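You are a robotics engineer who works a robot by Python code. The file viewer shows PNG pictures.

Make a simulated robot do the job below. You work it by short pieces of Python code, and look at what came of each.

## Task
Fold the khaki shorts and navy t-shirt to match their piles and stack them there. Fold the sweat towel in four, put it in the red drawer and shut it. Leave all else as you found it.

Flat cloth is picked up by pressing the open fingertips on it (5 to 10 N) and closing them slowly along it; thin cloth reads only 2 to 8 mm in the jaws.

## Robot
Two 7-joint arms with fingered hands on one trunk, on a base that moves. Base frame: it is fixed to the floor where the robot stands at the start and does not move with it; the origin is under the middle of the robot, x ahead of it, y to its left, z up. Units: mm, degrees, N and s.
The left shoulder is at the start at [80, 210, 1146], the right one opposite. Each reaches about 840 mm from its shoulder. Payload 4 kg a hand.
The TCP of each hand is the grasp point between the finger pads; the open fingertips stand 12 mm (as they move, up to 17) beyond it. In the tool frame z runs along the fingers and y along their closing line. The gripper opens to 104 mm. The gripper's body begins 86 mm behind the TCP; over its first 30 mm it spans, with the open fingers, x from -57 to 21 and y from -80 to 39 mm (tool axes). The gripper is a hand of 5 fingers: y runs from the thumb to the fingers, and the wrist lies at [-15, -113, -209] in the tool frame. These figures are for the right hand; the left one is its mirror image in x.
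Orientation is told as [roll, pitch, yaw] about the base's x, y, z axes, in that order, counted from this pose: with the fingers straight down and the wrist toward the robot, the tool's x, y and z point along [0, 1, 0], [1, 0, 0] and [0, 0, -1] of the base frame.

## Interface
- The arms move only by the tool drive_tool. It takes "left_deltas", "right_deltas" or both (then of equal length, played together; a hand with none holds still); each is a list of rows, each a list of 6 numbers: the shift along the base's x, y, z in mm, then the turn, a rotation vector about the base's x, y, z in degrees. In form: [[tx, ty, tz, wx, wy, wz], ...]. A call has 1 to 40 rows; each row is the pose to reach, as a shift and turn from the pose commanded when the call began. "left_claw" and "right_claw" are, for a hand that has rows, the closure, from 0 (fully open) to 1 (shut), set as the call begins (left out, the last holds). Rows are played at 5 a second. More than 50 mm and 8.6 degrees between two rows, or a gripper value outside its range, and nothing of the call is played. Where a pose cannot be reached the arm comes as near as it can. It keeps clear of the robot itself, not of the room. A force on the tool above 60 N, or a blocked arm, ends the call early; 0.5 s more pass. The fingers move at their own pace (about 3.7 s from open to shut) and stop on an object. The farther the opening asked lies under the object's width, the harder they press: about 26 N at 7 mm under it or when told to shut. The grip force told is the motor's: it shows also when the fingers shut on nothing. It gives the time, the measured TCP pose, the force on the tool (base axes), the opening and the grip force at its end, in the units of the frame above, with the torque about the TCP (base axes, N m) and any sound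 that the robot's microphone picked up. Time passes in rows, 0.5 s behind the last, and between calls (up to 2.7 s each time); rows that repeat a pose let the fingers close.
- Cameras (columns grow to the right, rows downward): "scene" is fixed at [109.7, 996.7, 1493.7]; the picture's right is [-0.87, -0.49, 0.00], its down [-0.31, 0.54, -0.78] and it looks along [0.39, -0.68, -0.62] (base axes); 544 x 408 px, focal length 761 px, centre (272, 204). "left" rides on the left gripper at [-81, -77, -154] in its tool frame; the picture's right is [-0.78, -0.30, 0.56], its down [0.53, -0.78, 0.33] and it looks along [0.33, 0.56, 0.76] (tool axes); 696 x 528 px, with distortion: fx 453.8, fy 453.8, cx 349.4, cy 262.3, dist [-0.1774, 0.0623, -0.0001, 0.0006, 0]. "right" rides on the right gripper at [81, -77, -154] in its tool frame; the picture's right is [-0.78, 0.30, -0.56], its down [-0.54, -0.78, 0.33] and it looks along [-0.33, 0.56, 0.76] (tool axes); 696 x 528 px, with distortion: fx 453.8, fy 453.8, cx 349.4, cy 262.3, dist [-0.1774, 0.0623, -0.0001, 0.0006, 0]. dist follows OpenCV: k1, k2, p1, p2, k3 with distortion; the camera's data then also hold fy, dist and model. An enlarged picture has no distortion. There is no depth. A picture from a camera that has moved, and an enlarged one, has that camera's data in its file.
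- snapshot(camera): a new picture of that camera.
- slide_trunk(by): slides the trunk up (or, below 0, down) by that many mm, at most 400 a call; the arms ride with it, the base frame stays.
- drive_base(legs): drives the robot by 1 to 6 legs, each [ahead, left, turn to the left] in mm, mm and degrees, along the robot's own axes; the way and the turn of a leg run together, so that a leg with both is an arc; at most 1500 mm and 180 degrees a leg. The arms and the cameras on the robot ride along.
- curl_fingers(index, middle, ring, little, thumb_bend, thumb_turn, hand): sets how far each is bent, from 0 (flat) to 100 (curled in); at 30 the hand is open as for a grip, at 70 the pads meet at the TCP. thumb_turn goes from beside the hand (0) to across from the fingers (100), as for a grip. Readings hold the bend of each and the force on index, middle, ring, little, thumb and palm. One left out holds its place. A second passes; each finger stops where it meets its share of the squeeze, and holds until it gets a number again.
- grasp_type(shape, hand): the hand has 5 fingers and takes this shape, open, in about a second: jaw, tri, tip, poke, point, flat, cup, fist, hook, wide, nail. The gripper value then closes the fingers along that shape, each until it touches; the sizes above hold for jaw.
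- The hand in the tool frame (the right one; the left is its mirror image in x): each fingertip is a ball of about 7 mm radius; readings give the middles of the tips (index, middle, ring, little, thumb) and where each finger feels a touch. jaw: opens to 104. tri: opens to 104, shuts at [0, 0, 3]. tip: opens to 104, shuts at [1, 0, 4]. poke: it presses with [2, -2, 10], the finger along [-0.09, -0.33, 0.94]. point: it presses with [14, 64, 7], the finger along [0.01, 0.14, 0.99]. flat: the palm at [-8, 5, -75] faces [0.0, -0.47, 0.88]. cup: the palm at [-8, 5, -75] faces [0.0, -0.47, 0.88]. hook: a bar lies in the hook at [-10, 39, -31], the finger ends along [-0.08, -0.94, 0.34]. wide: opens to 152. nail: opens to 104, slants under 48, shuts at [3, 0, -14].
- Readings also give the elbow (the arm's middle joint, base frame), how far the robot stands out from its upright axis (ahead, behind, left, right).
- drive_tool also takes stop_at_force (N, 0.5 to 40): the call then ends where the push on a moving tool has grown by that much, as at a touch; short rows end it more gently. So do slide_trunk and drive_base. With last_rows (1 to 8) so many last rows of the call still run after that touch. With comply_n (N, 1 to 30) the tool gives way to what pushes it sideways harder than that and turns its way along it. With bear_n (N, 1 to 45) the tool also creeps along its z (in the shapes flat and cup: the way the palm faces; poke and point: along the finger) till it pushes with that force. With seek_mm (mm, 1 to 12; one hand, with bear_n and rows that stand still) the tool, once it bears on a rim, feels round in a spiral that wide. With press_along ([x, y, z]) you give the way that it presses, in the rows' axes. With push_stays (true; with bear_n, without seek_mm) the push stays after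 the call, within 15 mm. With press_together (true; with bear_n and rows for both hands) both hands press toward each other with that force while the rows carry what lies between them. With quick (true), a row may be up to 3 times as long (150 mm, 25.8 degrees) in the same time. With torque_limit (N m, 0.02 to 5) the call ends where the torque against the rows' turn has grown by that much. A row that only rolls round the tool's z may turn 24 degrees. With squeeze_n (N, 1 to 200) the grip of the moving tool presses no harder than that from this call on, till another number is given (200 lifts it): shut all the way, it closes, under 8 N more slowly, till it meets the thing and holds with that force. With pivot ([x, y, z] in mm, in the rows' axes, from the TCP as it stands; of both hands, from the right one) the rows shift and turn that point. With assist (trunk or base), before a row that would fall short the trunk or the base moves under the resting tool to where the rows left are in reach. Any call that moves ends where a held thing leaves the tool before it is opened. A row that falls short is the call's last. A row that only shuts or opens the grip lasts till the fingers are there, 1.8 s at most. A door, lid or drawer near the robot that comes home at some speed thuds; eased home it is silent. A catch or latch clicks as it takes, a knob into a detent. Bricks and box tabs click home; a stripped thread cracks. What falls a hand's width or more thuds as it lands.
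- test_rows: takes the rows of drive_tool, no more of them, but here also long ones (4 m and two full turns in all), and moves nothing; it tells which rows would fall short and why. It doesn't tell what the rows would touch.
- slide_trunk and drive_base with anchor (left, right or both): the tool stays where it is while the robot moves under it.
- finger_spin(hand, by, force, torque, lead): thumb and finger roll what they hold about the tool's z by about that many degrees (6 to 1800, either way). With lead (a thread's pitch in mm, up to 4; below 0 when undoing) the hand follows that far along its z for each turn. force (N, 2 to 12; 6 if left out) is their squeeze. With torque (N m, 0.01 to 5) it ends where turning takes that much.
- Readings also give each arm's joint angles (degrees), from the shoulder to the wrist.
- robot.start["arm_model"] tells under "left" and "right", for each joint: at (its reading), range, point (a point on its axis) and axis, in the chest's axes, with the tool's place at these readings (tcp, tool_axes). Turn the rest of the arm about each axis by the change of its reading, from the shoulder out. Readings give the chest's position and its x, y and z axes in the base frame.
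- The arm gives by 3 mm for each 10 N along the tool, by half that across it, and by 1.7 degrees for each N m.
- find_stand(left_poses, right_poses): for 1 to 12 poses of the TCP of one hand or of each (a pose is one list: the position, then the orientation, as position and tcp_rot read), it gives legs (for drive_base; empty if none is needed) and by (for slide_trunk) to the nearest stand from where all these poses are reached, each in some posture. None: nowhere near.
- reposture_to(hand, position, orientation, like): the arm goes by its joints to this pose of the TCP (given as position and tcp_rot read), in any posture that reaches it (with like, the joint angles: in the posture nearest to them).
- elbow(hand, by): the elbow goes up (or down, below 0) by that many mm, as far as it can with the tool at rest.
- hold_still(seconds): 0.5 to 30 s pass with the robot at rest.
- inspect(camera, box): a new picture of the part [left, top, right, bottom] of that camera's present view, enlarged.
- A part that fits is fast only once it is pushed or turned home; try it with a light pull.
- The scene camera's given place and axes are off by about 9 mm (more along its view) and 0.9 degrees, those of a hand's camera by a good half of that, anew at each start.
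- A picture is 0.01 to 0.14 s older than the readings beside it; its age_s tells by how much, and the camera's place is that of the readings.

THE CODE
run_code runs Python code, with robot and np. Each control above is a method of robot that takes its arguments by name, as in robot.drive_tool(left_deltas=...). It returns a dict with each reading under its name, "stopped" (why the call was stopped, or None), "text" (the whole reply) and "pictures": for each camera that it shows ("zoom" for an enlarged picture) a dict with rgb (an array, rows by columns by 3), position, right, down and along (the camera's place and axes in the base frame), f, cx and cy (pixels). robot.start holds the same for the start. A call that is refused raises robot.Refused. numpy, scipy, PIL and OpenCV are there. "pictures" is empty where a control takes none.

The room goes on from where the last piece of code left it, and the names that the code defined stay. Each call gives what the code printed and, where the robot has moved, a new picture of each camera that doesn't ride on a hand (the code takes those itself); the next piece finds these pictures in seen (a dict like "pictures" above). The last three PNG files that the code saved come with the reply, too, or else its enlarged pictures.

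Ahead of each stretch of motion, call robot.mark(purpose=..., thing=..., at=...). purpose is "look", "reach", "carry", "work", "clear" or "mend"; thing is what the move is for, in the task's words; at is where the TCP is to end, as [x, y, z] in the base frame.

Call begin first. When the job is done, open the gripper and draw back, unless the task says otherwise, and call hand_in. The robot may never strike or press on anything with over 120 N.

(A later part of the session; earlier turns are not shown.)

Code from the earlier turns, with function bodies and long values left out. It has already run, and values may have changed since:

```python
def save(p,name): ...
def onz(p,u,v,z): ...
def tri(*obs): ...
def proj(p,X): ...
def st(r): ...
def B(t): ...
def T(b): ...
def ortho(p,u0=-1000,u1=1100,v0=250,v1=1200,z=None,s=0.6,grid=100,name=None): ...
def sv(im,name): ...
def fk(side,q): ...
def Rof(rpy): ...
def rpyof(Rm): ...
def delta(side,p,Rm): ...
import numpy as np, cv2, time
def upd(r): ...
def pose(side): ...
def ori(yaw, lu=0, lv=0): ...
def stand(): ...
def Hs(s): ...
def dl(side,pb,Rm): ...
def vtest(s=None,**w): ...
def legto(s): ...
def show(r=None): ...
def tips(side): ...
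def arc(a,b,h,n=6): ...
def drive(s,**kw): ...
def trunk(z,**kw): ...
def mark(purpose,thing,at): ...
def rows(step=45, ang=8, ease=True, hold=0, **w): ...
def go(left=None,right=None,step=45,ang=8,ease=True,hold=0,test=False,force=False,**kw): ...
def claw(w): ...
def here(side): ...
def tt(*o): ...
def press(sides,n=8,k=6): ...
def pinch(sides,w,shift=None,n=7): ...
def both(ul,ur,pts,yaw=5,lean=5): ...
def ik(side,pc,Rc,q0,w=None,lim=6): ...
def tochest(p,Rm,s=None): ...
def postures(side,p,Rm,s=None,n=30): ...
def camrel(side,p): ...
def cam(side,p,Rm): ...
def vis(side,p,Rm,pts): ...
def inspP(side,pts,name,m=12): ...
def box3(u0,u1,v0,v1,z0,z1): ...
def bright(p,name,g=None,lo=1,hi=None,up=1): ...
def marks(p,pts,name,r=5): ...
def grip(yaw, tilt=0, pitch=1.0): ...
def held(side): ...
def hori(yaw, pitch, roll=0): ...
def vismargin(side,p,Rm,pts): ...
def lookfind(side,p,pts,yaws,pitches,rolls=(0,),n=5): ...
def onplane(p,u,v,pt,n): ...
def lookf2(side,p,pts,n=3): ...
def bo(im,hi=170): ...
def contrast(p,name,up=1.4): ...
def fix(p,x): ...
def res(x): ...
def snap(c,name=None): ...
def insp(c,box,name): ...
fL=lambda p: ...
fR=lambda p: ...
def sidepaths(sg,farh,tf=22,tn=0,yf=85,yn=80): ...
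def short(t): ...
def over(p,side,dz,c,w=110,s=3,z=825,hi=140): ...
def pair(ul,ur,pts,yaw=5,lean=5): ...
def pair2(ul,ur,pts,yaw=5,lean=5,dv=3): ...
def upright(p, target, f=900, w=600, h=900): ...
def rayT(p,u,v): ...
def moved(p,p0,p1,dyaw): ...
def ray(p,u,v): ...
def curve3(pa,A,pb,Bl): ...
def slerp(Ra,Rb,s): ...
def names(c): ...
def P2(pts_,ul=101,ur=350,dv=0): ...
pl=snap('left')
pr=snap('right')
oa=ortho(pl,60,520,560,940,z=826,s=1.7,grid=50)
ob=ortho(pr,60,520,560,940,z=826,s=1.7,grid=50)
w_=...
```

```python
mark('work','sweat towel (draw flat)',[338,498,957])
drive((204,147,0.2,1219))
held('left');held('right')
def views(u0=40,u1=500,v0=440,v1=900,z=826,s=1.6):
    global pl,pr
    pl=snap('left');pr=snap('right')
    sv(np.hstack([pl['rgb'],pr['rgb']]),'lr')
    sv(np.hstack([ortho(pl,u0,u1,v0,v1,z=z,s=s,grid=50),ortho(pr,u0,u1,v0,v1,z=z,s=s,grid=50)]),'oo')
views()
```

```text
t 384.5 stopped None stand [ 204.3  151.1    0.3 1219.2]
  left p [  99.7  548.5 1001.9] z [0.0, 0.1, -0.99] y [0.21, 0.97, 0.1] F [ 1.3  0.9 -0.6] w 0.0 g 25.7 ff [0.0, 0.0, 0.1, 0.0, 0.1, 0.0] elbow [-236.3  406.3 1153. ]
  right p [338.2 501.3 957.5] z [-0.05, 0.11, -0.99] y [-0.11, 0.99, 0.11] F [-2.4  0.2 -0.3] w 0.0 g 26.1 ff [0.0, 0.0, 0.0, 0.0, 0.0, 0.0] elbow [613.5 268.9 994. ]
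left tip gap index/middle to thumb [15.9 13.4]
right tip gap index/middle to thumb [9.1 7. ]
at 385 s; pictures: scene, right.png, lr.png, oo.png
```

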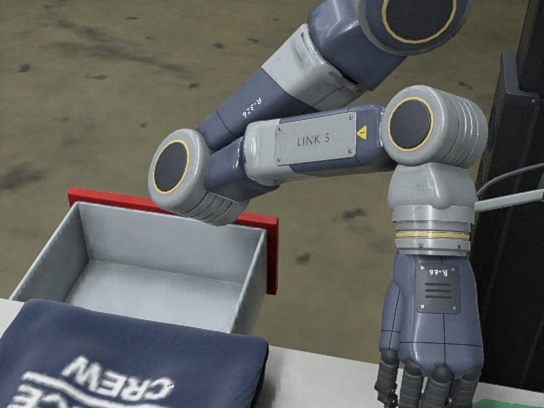

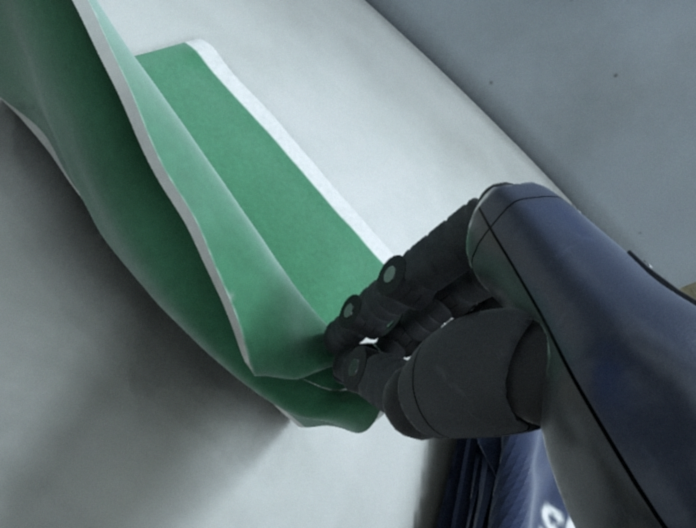

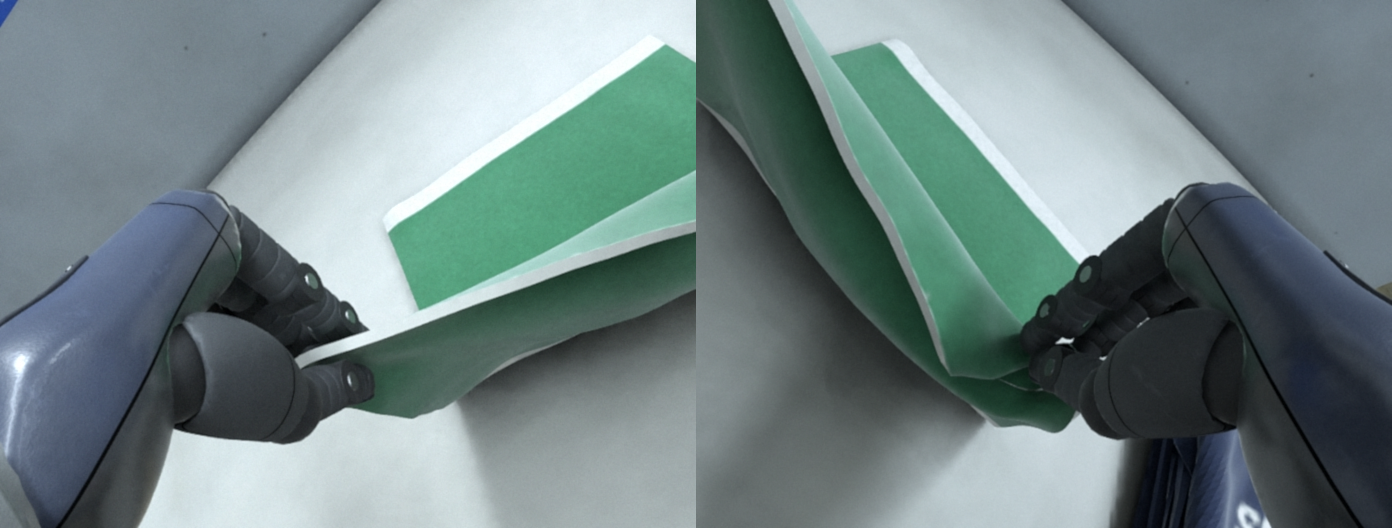

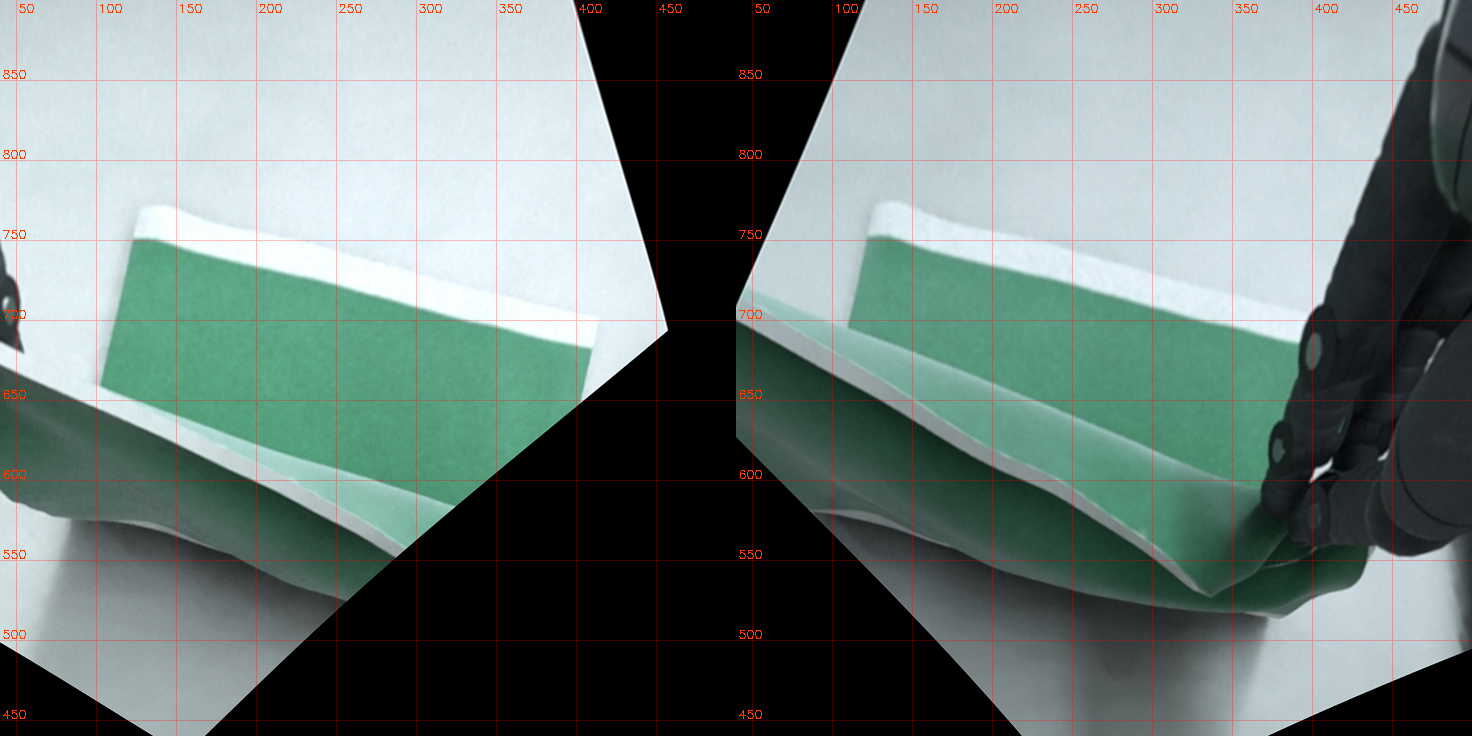

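```python
FL=np.array([127,771.]);an=-13.5
def AF(a_,b_,z_):
    c_,s_=np.cos(np.radians(an)),np.sin(np.radians(an))
    q_=FL+a_*np.array([c_,s_])+b_*np.array([s_,-c_]);return [q_[0],q_[1],z_]
w_=dict(left=[(AF(24,170,985),hori(-13,2)),(AF(23,110,945),hori(-13,-6)),(AF(22,48,882),hori(-13,-15))],
        right=[(AF(269,180,948),hori(4,4)),(AF(270,140,925),hori(2,2)),(AF(272,100,888),hori(0,0))])
print(vtest(**w_))
mark('work','sweat towel (first fold)',AF(272,100,888))
go(**w_,step=18,ang=4)
held('left');held('right')
views()
```

```text
every row is in reach
rows 13 wall 11
t 387.9 stopped None stand [ 204.4  151.2    0.3 1218.7]
  left p [138.5 718.4 881.5] z [-0.06, -0.25, -0.97] y [0.22, 0.94, -0.26] F [ 0.4 -1.  -0.7] w 0.0 g 25.9 ff [0.0, 0.1, 0.1, 0.0, 0.1, 0.0] elbow [-129.6  486.  1130. ]
  right p [367.5 610.3 888.2] z [-0.0, -0.0, -1.0] y [-0.01, 1.0, 0.0] F [-1.3 -1.2  0.4] w 0.0 g 25.6 ff [0.0, 0.0, 0.0, 0.1, 0.1, 0.0] elbow [593.8 309.6 988. ]
  > left joints allow a turn about the tool's z of: [90.0, -100.0]
  > right joints allow a turn about the tool's z of: [50.0, -220.0]
left tip gap index/middle to thumb [15.3 13.4]
right tip gap index/middle to thumb [9.1 7. ]
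at 388 s; pictures: scene, right.png, lr.png, oo.png
```

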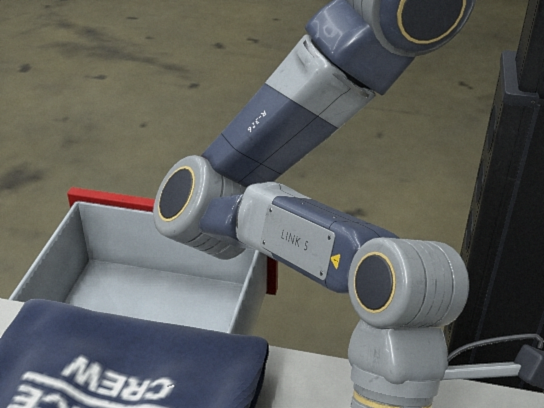

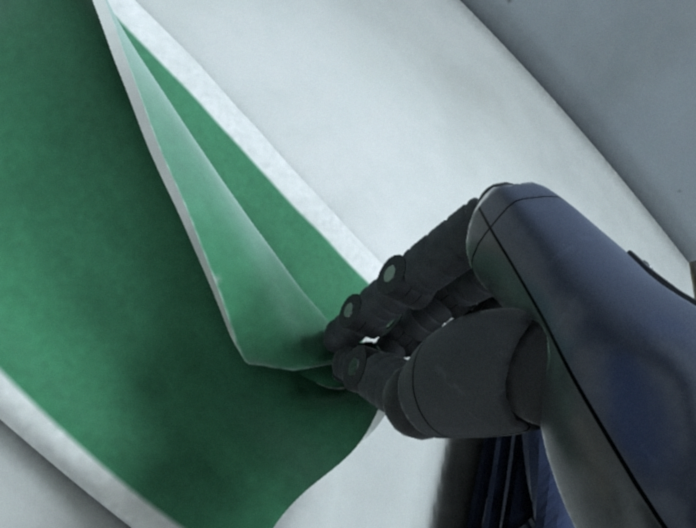

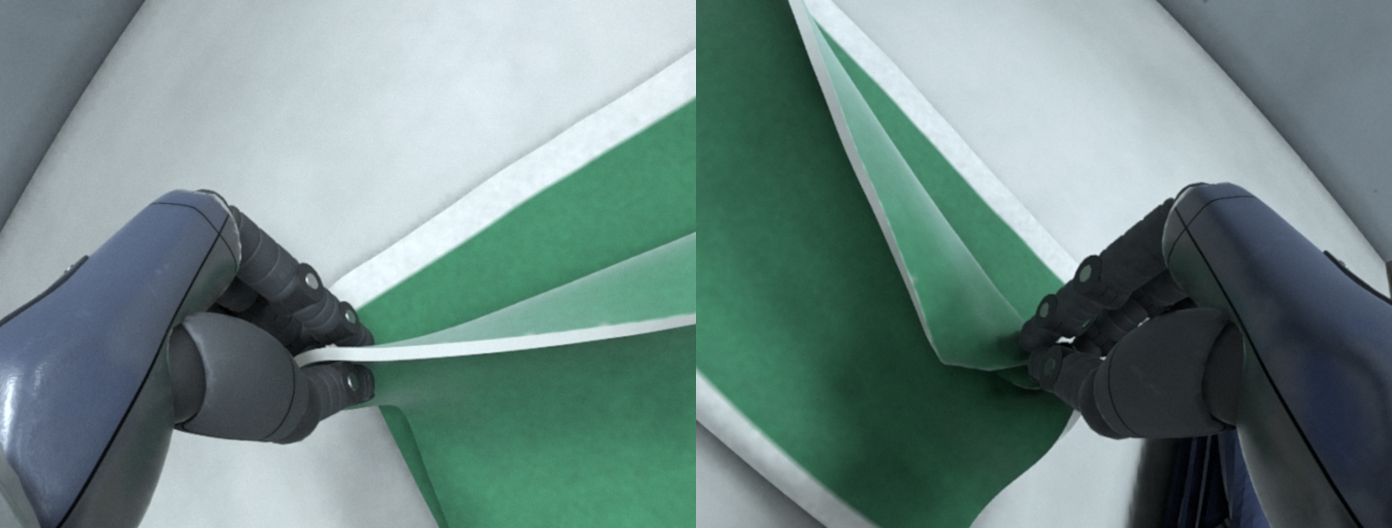

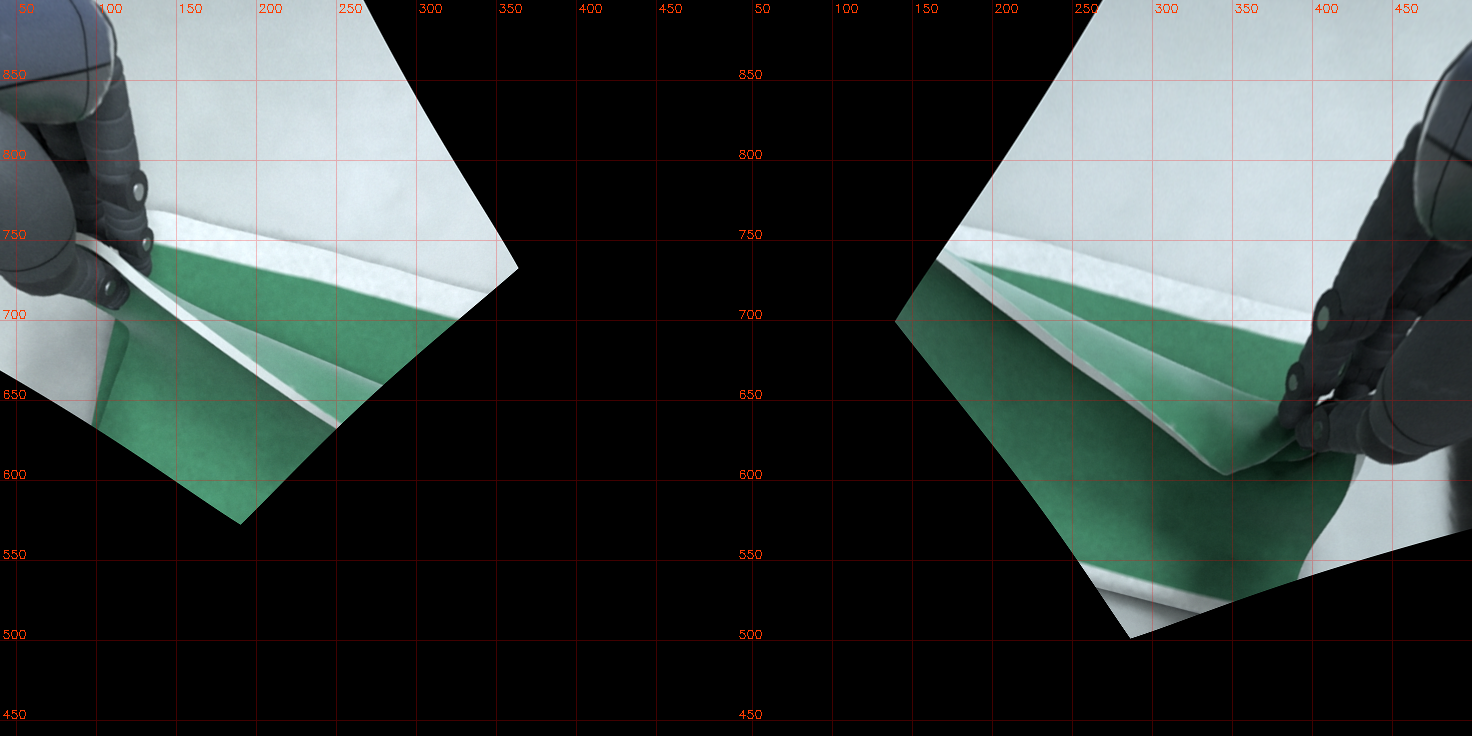

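```python
w_=dict(left=[(AF(15,30,860),hori(-13,-25))],right=[(AF(265,88,884),hori(-3,-8))])
print(vtest(**w_))
go(**w_,step=10,ang=4)
mark('clear','sweat towel',AF(268,55,965))
go(right=[(AF(265,80,888),hori(-3,-8)),(AF(266,62,915),hori(-3,-6)),(AF(268,55,965),hori(-3,-4))],step=9,right_claw=claw(40))
held('left')
views()
```

```text
every row is in reach
rows 4 wall 4
t 389.1 stopped None stand [ 204.4  151.2    0.3 1218.8]
  left p [136.  738.4 860.4] z [-0.09, -0.41, -0.91] y [0.2, 0.88, -0.42] F [ 2.1 -1.1  0.2] w 0.0 g 26.0 ff [0.0, 0.1, 0.0, 0.0, 0.1, 0.0] elbow [ -85.   504.5 1133. ]
  right p [364.1 624.3 884.3] z [-0.01, -0.14, -0.99] y [0.06, 0.99, -0.14] F [-2.2 -0.3 -0.2] w 0.0 g 26.1 ff [0.1, 0.0, 0.0, 0.0, 0.0, 0.1] elbow [583.8 351.5 999. ]
  > left joints allow a turn about the tool's z of: [60.0, -70.0]
  > right joints allow a turn about the tool's z of: [120.0, -210.0]
rows 12 wall 10
t 392.4 stopped None stand [ 204.4  151.2    0.3 1219.2]
  left p [134.  739.  860.1] z [-0.09, -0.41, -0.91] y [0.2, 0.89, -0.42] F [-1.1  0.1 -0.2] w 0.0 g 26.6 ff [0.1, 0.0, 0.1, 0.0, 0.0, 0.1] elbow [ -86.3  503.9 1134. ]
  right p [374.2 654.4 964.3] z [-0.0, -0.07, -1.0] y [0.05, 1.0, -0.07] F [ 1.3 -0.1 -2.3] w 40.9 g 0.1 ff [0.0, 0.0, 0.1, 0.0, 0.0, 0.0] elbow [ 595.1  394.1 1040. ]
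  > right joints allow a turn about the tool's z of: [130.0, -200.0]
left tip gap index/middle to thumb [15.1 12.9]
at 392 s; pictures: scene, right.png, lr.png, oo.png
```

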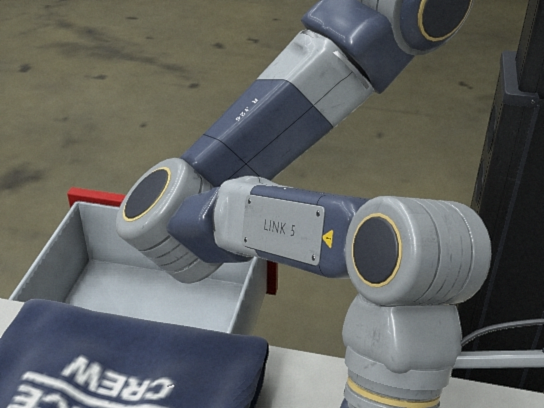

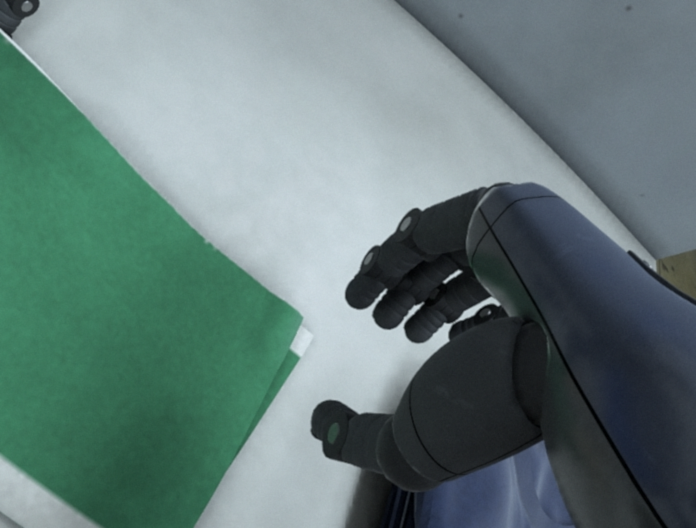

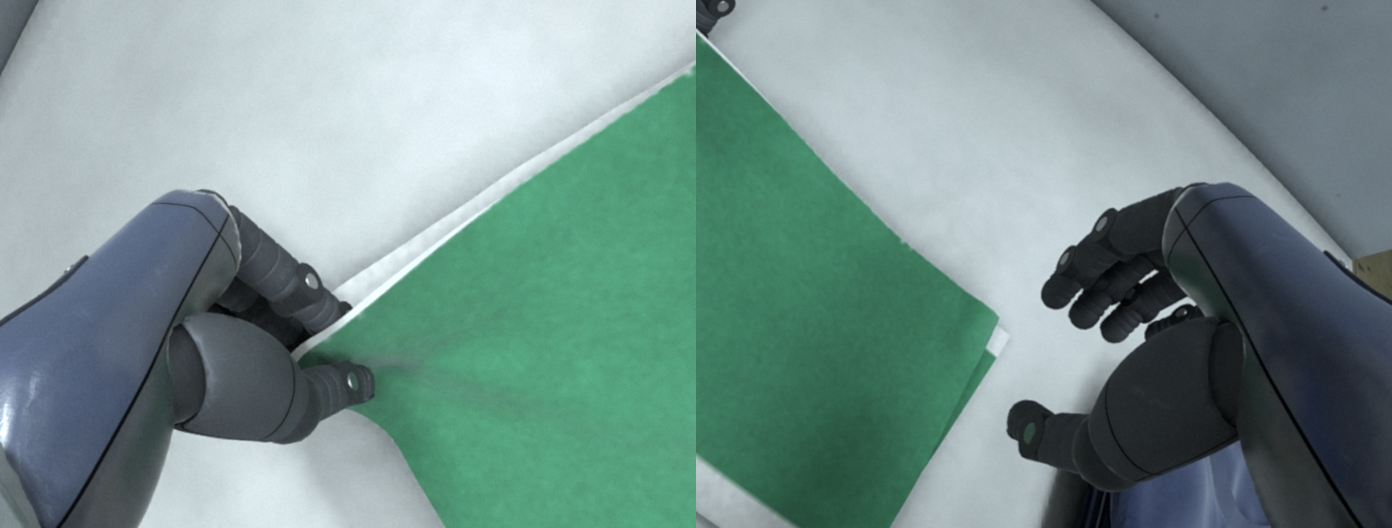

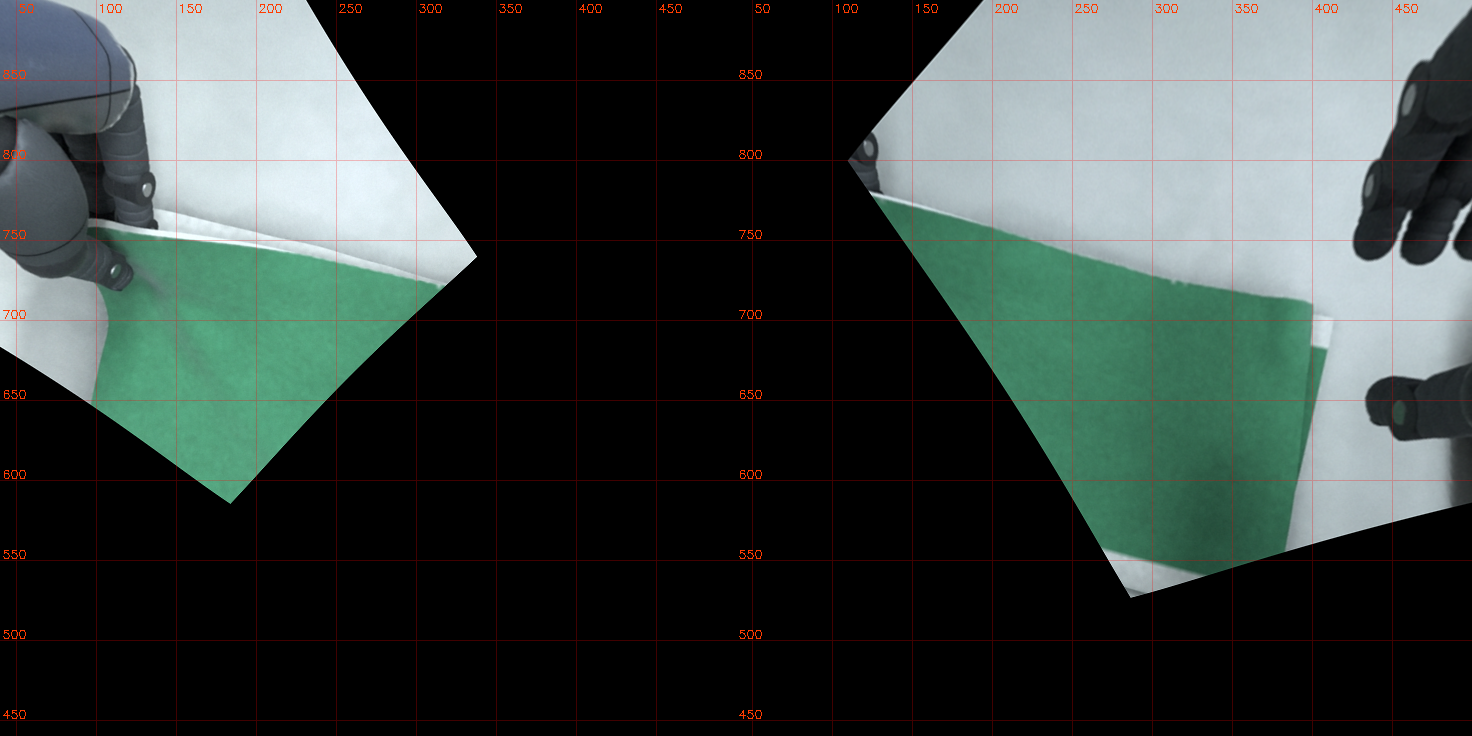

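```python
mark('work','sweat towel (first fold)',AF(23,27,848))
w_=dict(left=[(AF(23,27,848),hori(-13,-32))])
print(vtest(**w_))
go(**w_,step=8,ang=4)
lw=[(AF(22,20,850),hori(-13,-32)),(AF(18,-12,860),hori(-13,-30)),(AF(5,-35,905),hori(-15,-20))]
print(vtest(left=lw))
mark('clear','sweat towel',AF(5,-35,905))
go(left=lw,step=8,ang=4,left_claw=claw(30))
views()
```

```text
every row is in reach
rows 2 wall 5
t 394.0 stopped None stand [ 204.4  151.2    0.3 1219.2]
  left p [141.2 739.6 847.6] z [-0.12, -0.52, -0.85] y [0.19, 0.83, -0.53] F [-0.2  2.  -1.3] w 0.0 g 25.7 ff [0.0, 0.0, 0.1, 0.1, 0.1, 0.1] elbow [ -43.4  513.5 1133. ]
  right p [374.2 654.4 964.3] z [-0.0, -0.07, -1.0] y [0.05, 1.0, -0.07] F [ 1.   0.2 -1.7] w 40.9 g 0.1 ff [0.0, 0.0, 0.1, 0.0, 0.0, 0.1] elbow [ 595.1  394.1 1040. ]
  > left joints allow a turn about the tool's z of: [40.0, -50.0]
every row is in reach
rows 13 wall 5
t 397.0 stopped None stand [ 204.4  151.2    0.3 1219.2]
  left p [140.3 804.7 905.7] z [-0.09, -0.33, -0.94] y [0.24, 0.91, -0.35] F [-0.5  1.6 -3.1] w 30.1 g 0.1 ff [0.0, 0.0, 0.1, 0.0, 0.0, 0.0] elbow [ -46.7  519.8 1163. ]
  right p [374.3 654.5 964.3] z [-0.0, -0.07, -1.0] y [0.05, 1.0, -0.07] F [ 1.   0.2 -2.2] w 40.9 g 0.0 ff [0.0, 0.0, 0.0, 0.0, 0.1, 0.0] elbow [ 595.1  394.1 1040. ]
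  > left joints allow a turn about the tool's z of: [30.0, -50.0]
at 397 s; pictures: scene, right.png, lr.png, oo.png
```

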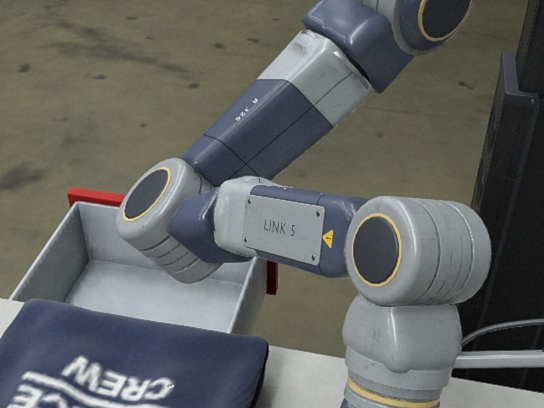

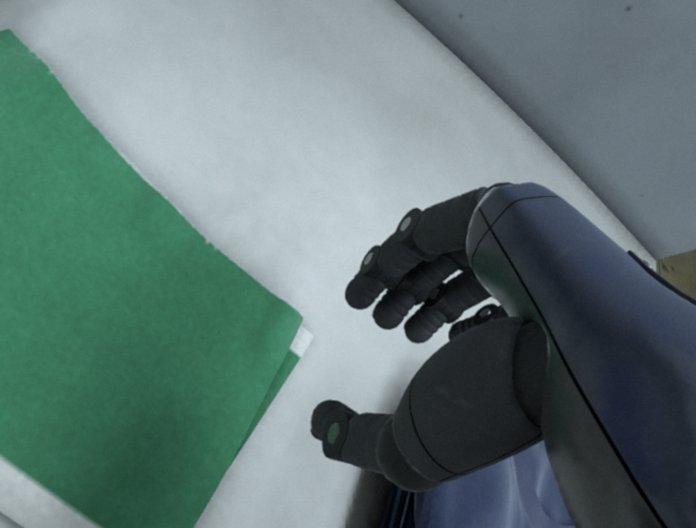

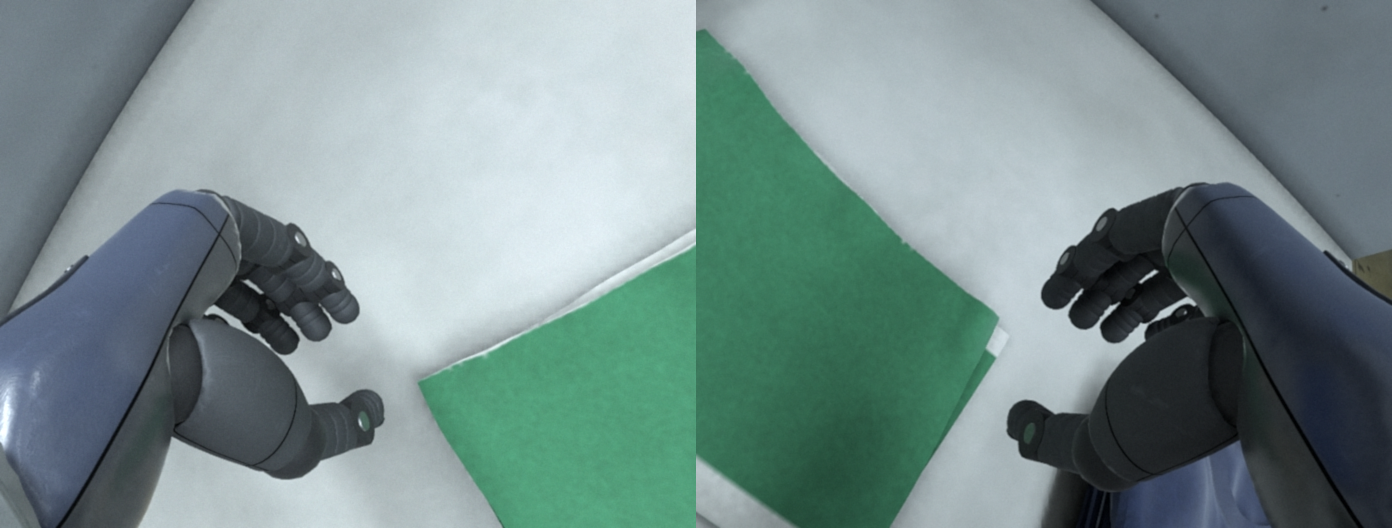

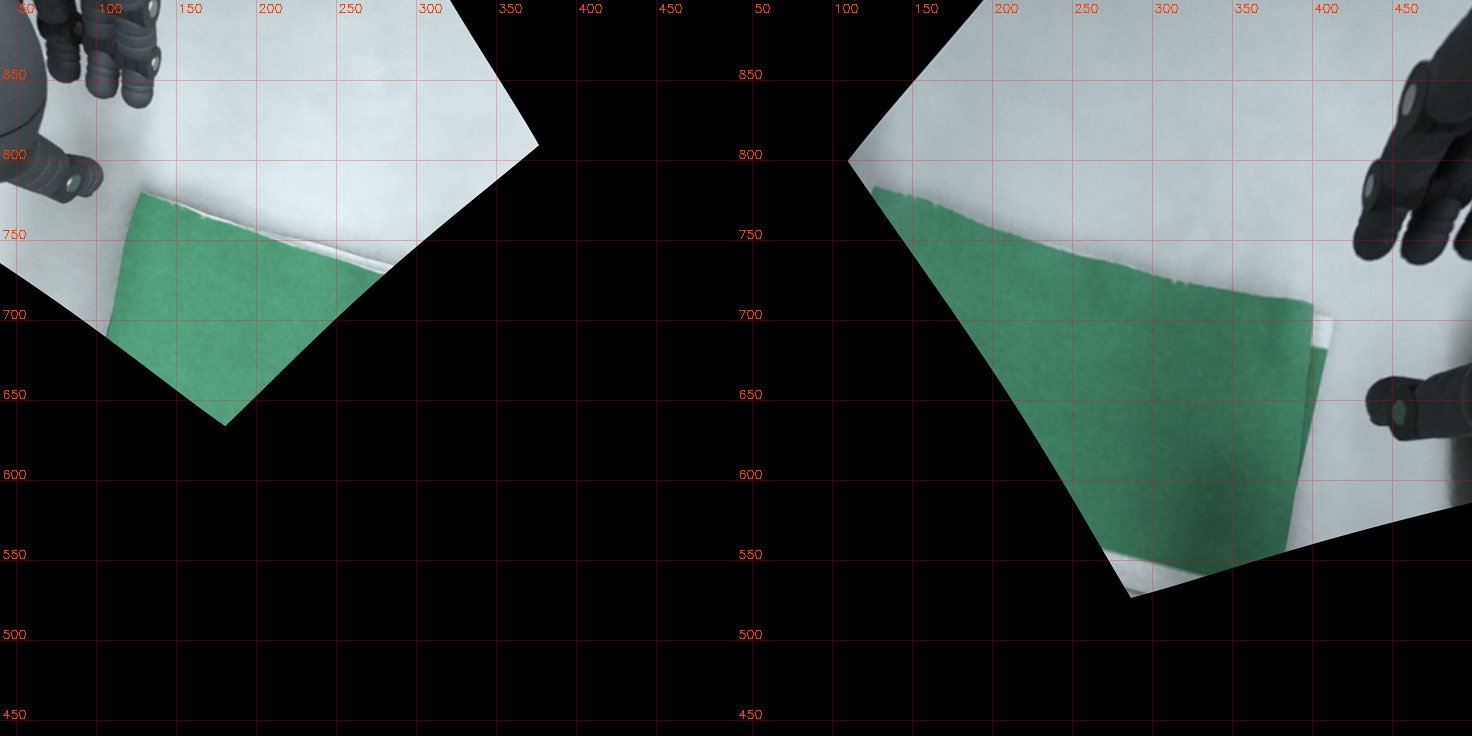

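```python
RM=grip(76.5,0,1)
C_=AF(146,104,900);print(np.round(C_))
print(vtest(right=[(AF(200,90,950),grip(35,0,0)),(C_,RM),(AF(146,104,838),RM),(AF(146,104,1000),RM),([300,600,1040],ori(0,0,5))]))
pts=[AF(0,0,826),AF(295,0,826),AF(295,200,826),AF(0,200,826),AF(146,0,1030),AF(146,200,1030)]
for P in ([-60,640,980],[-100,620,1000],[-100,560,1000],[-50,540,1020],[-130,650,1050]):
    o=lookfind('left',P,pts,range(-100,-19,10),range(10,71,5),rolls=(-15,0,15,30),n=3)
    print(P,[(round(a),b,c,d) for a,b,c,d in o], [short(vtest(left=[(P,hori(*k[1:]))]))[:12] for k in o])
ps=insp('scene',[0,150,330,400],'sz')
```

```text
[245. 636. 900.]
every row is in reach
[-60, 640, 980] [(37, -70, 55, 15), (32, -70, 45, 15), (29, -60, 55, 30)] ['OK', 'OK', 'OK']
[-100, 620, 1000] [(49, -70, 40, 0), (47, -70, 55, 15), (42, -60, 55, 30)] ['OK', 'OK', 'OK']
[-100, 560, 1000] [(52, -50, 55, 30), (44, -60, 50, 15), (40, -60, 65, 30)] ['OK', 'OK', 'OK']
[-50, 540, 1020] [(50, -40, 40, 30), (46, -40, 35, 30), (46, -40, 45, 30)] ['OK', 'OK', 'OK']
[-130, 650, 1050] [(60, -80, 45, 0), (59, -70, 35, 15), (56, -70, 40, 15)] ['OK', 'OK', 'OK']
at 397 s; pictures: scene, sz.png
```

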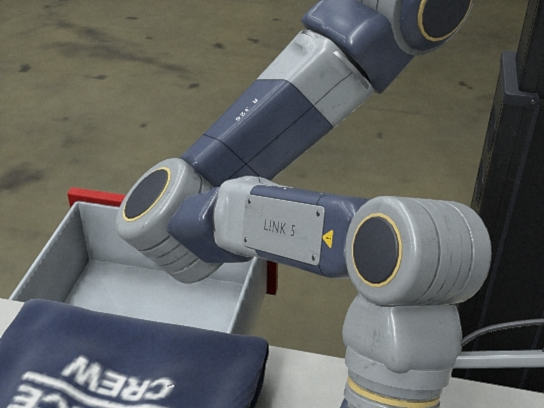

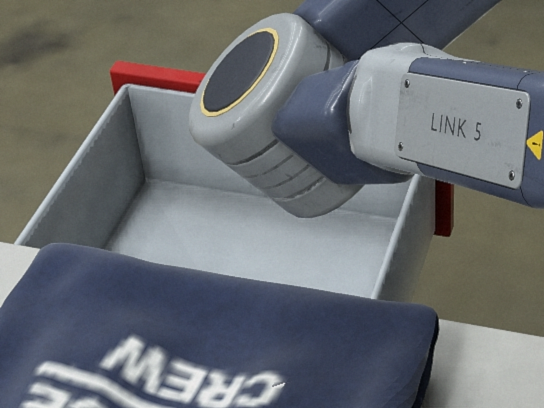

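```python
w_=dict(left=[([40,740,990],hori(-40,10,5)),([-70,640,1000],hori(-68,46,15))],right=[(AF(215,85,950),grip(35,0,-1)),(AF(146,104,895),RM)])
print(vtest(**w_))
mark('reach','sweat towel (second fold)',AF(146,104,895))
go(**w_,step=35,ang=8,right_claw=claw(62),left_claw=claw(60))
print(tips('right'))
views(u0=40,u1=500,v0=440,v1=900,z=831)
sv(over(pl,'right',(0,0),(250,640),190,2,831,255),'ov')
```

```text
every row is in reach
rows 13 wall 3
t 400.8 stopped None stand [ 204.4  151.2    0.3 1219.4]
  left p [-70.6 639.5 999.6] z [0.67, 0.27, -0.69] y [0.71, 0.01, 0.7] F [-3.   2.7  0.1] w 59.6 g 0.2 ff [0.0, 0.0, 0.0, 0.1, 0.0, 0.1] elbow [-223.4  303.7 1030. ]
  right p [243.7 635.5 894.7] z [-0.02, 0.01, -1.0] y [-0.97, 0.24, 0.02] F [-0.4  0.2 -0.1] w 61.6 g 0.1 ff [0.0, 0.0, 0.1, 0.0, 0.0, 0.0] elbow [ 573.2  414.6 1039.1]
  > left joints allow a turn about the tool's z of: [80.0, -250.0]
  > right joints allow a turn about the tool's z of: [120.0, -140.0]
[[206.9 637.9 892.6]
 [209.4 655.7 891.3]
 [213.2 671.  894.4]
 [214.5 686.6 908.2]
 [281.9 626.6 891.5]]
at 401 s; pictures: scene, lr.png, oo.png, ov.png
```

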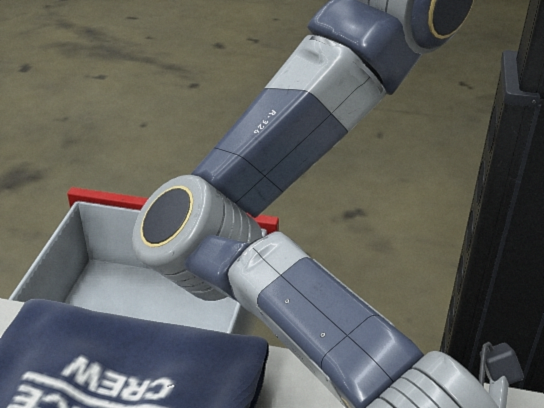

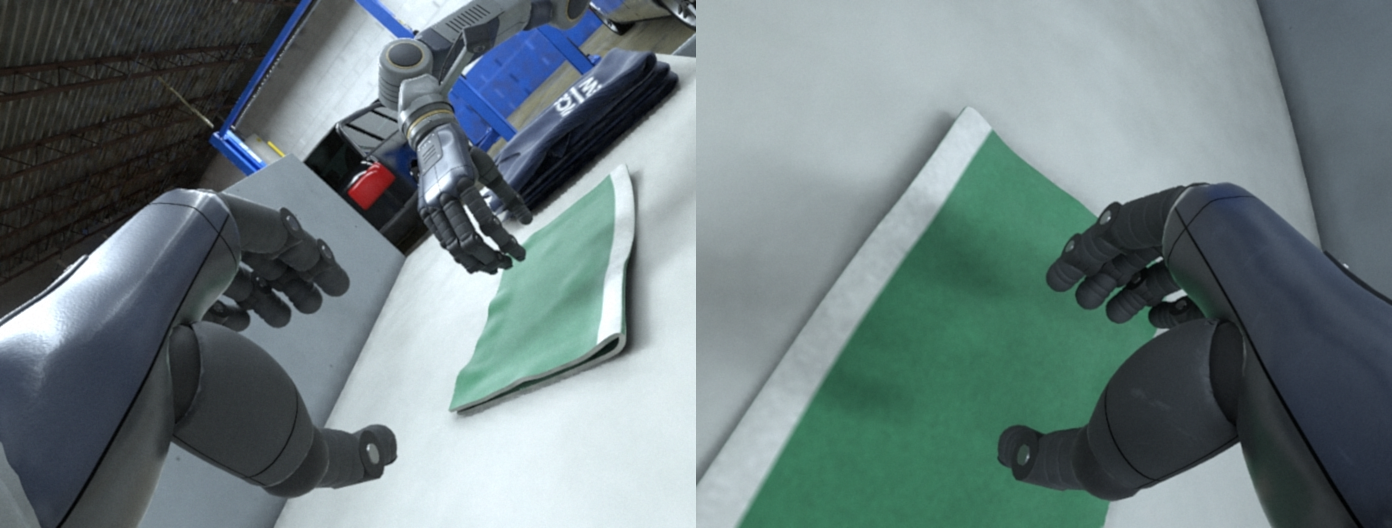

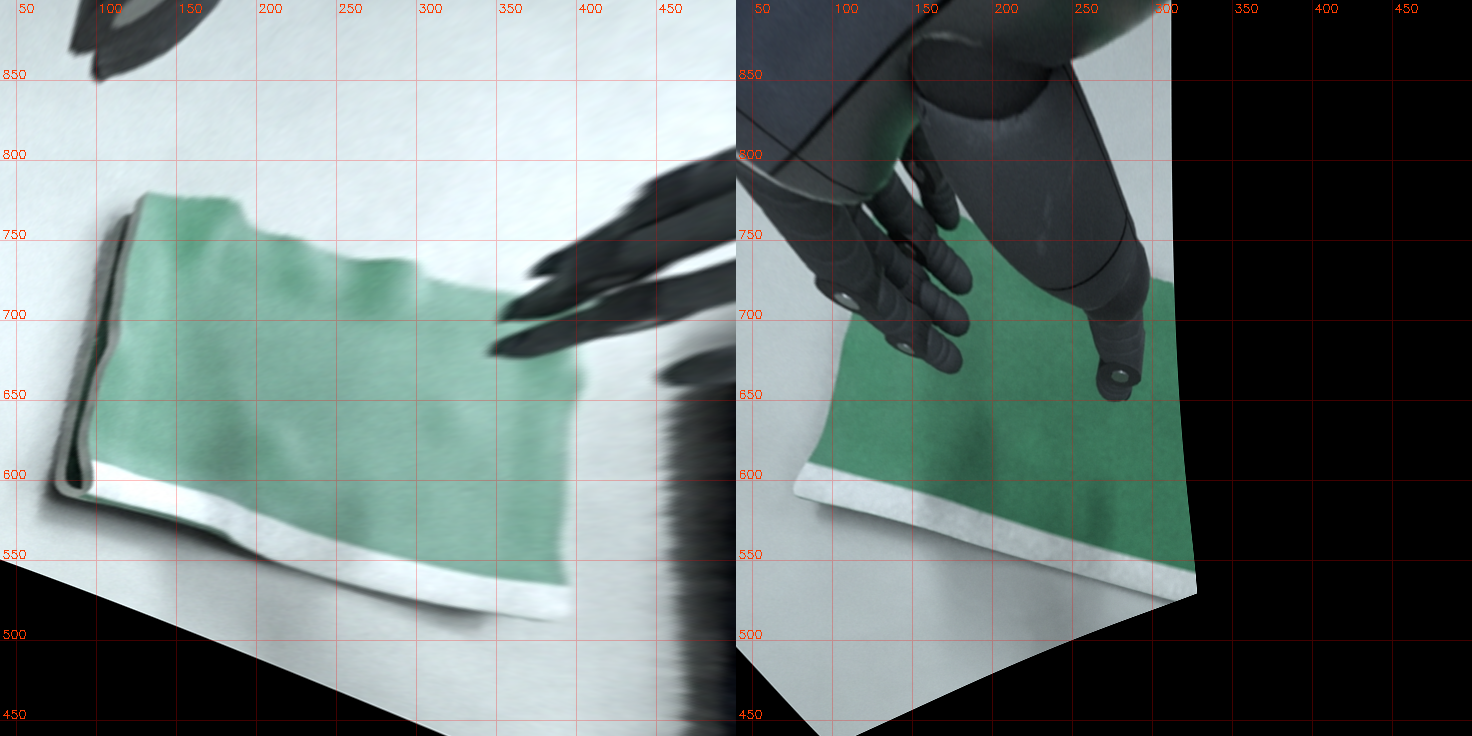

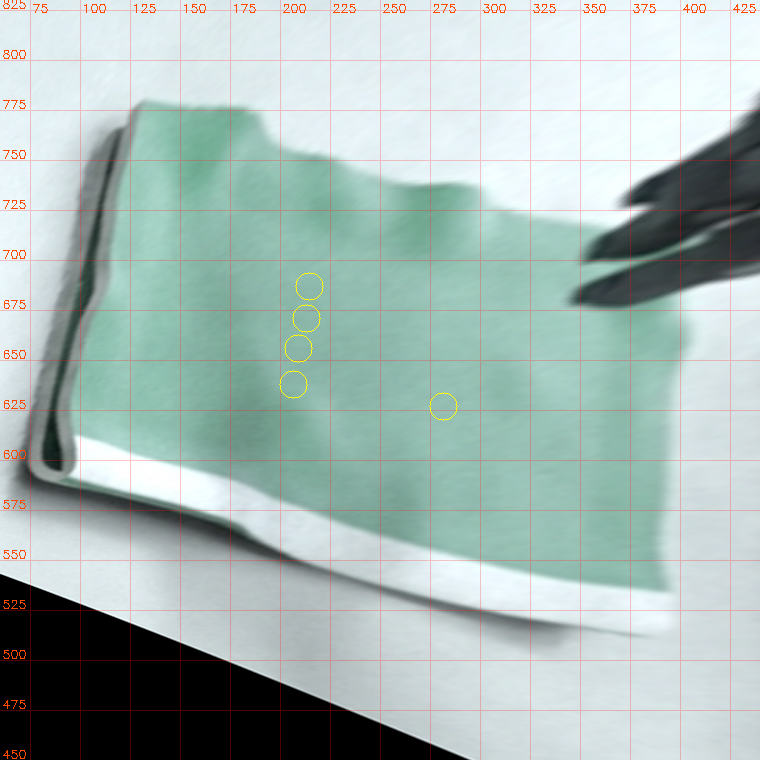

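```python
mark('work','sweat towel (second fold)',AF(147,104,838))
go(right=[(AF(147,104,846),RM)],step=20)
press(['right'],9,6)
print(tips('right'))
pinch(['right'],68,n=9)
held('right')
pl=snap('left');pa=insp('left',[400,130,680,430],'lz');pr=snap('right','r0')
```

```text
rows 4 wall 2
t 402.7 stopped None stand [ 204.4  151.2    0.3 1218.7]
  left p [-70.4 639.3 999.4] z [0.67, 0.27, -0.69] y [0.71, 0.01, 0.7] F [-2.9  2.7  0.2] w 59.6 g 0.1 ff [0.0, 0.1, 0.0, 0.0, 0.1, 0.1] elbow [-223.7  302.7 1029. ]
  right p [246.1 636.3 845.9] z [-0.02, 0.01, -1.0] y [-0.97, 0.23, 0.02] F [-0.4  0.2 -0.3] w 61.6 g 0.1 ff [0.0, 0.0, 0.1, 0.1, 0.0, 0.0] elbow [ 567.8  400.5 1022. ]
  > right joints allow a turn about the tool's z of: [140.0, -130.0]
t 404.2 stopped None stand [ 204.4  151.2    0.3 1218.8]
  left p [-70.4 638.9 999.5] z [0.67, 0.27, -0.69] y [0.71, 0.01, 0.7] F [-3.   2.7  0.2] w 59.6 g 0.1 ff [0.0, 0.0, 0.0, 0.0, 0.0, 0.0] elbow [-223.4  303.7 1030. ]
  right p [246.  636.5 837.1] z [-0.02, 0.01, -1.0] y [-0.97, 0.24, 0.02] F [ 1.9 -1.   8.4] w 61.4 g 0.0 ff [0.0, 0.1, 0.0, 0.0, 0.1, 0.1] elbow [ 565.3  399.2 1018. ]
  > right joints allow a turn about the tool's z of: [140.0, -130.0]
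[[208.  639.8 834.9]
 [211.7 656.7 833.7]
 [215.5 671.9 836.9]
 [216.8 687.5 850.7]
 [284.2 627.5 833.9]]
wall 31
t 410.2 stopped None stand [ 204.4  151.2    0.3 1218.8]
  left p [-70.4 638.8 999.7] z [0.67, 0.27, -0.69] y [0.71, 0.01, 0.7] F [-3.   2.6  0.2] w 59.6 g 0.0 ff [0.0, 0.0, 0.1, 0.0, 0.0, 0.0] elbow [-223.4  303.7 1030. ]
  right p [246.5 636.4 837.1] z [-0.02, 0.01, -1.0] y [-0.97, 0.23, 0.02] F [ 0.8 -0.8 10. ] w 0.0 g 25.3 ff [0.1, 0.1, 0.0, 0.0, 0.1, 0.1] elbow [ 565.3  399.2 1018. ]
  > right joints allow a turn about the tool's z of: [140.0, -130.0]
right tip gap index/middle to thumb [20.6 21. ]
at 410 s; pictures: scene, left.png, lz.png, r0.png
```

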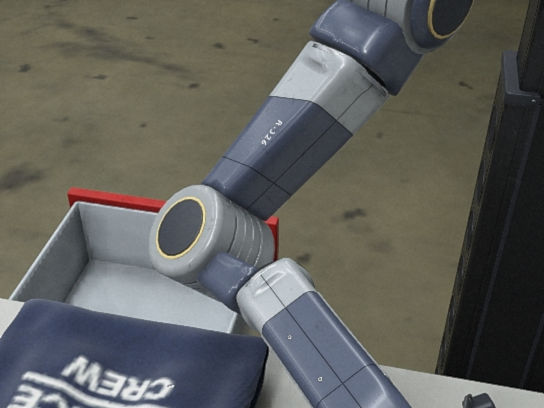

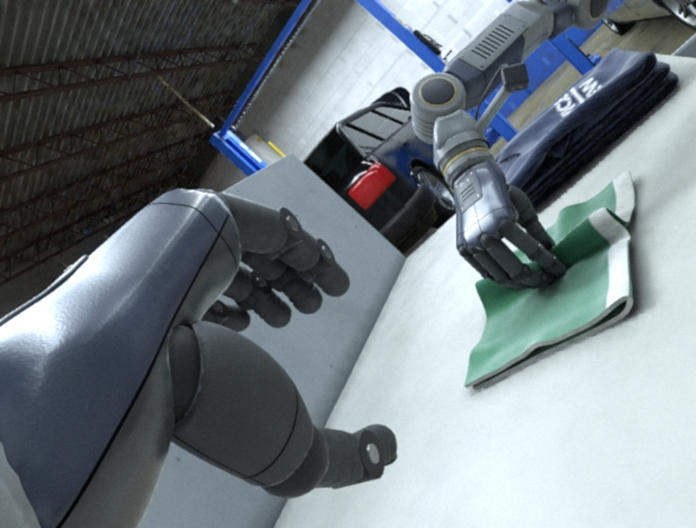

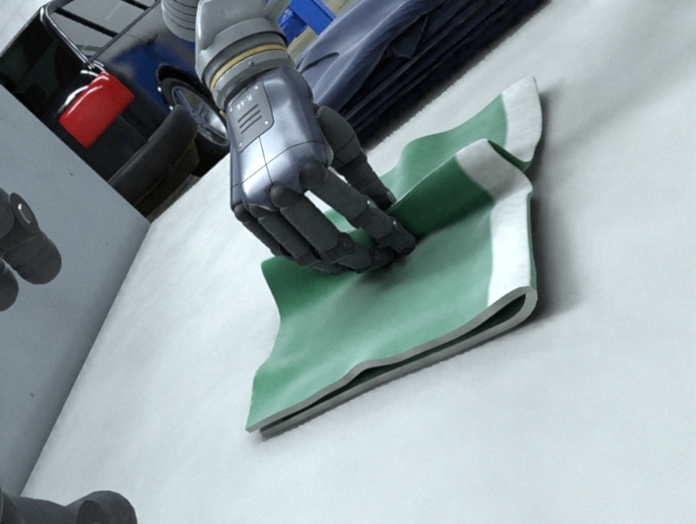

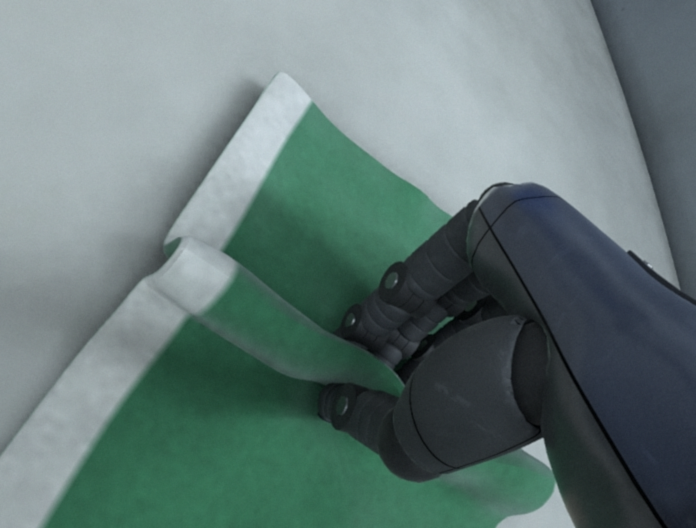

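```python
mark('work','sweat towel (second fold)',AF(147,104,1020))
go(right=[(AF(147,104,1020),RM)],step=16)
held('right')
pl=snap('left');pa=insp('left',[330,60,650,380],'lz');pr=snap('right','r0')
sv(bo(upright(pa,AF(147,100,950),f=1100,w=700,h=600)['rgb'],230),'u1')
```

```text
rows 13 wall 13
t 413.3 stopped None stand [ 204.4  151.2    0.3 1219.4]
  left p [-70.3 639.4 999.4] z [0.67, 0.27, -0.69] y [0.71, 0.01, 0.7] F [-2.8  2.5  0.2] w 59.6 g 0.1 ff [0.1, 0.0, 0.0, 0.0, 0.2, 0.0] elbow [-223.7  302.7 1030. ]
  right p [ 245.2  635.  1016.4] z [-0.02, 0.0, -1.0] y [-0.97, 0.23, 0.02] F [ 1.1  1.1 -1.5] w 0.0 g 25.7 ff [0.0, 0.0, 0.1, 0.0, 0.0, 0.1] elbow [ 578.8  452.6 1097. ]
  > right joints allow a turn about the tool's z of: [200.0, -140.0]
right tip gap index/middle to thumb [19.4 19.8]
at 415 s; pictures: scene, lz.png, r0.png, u1.png
```

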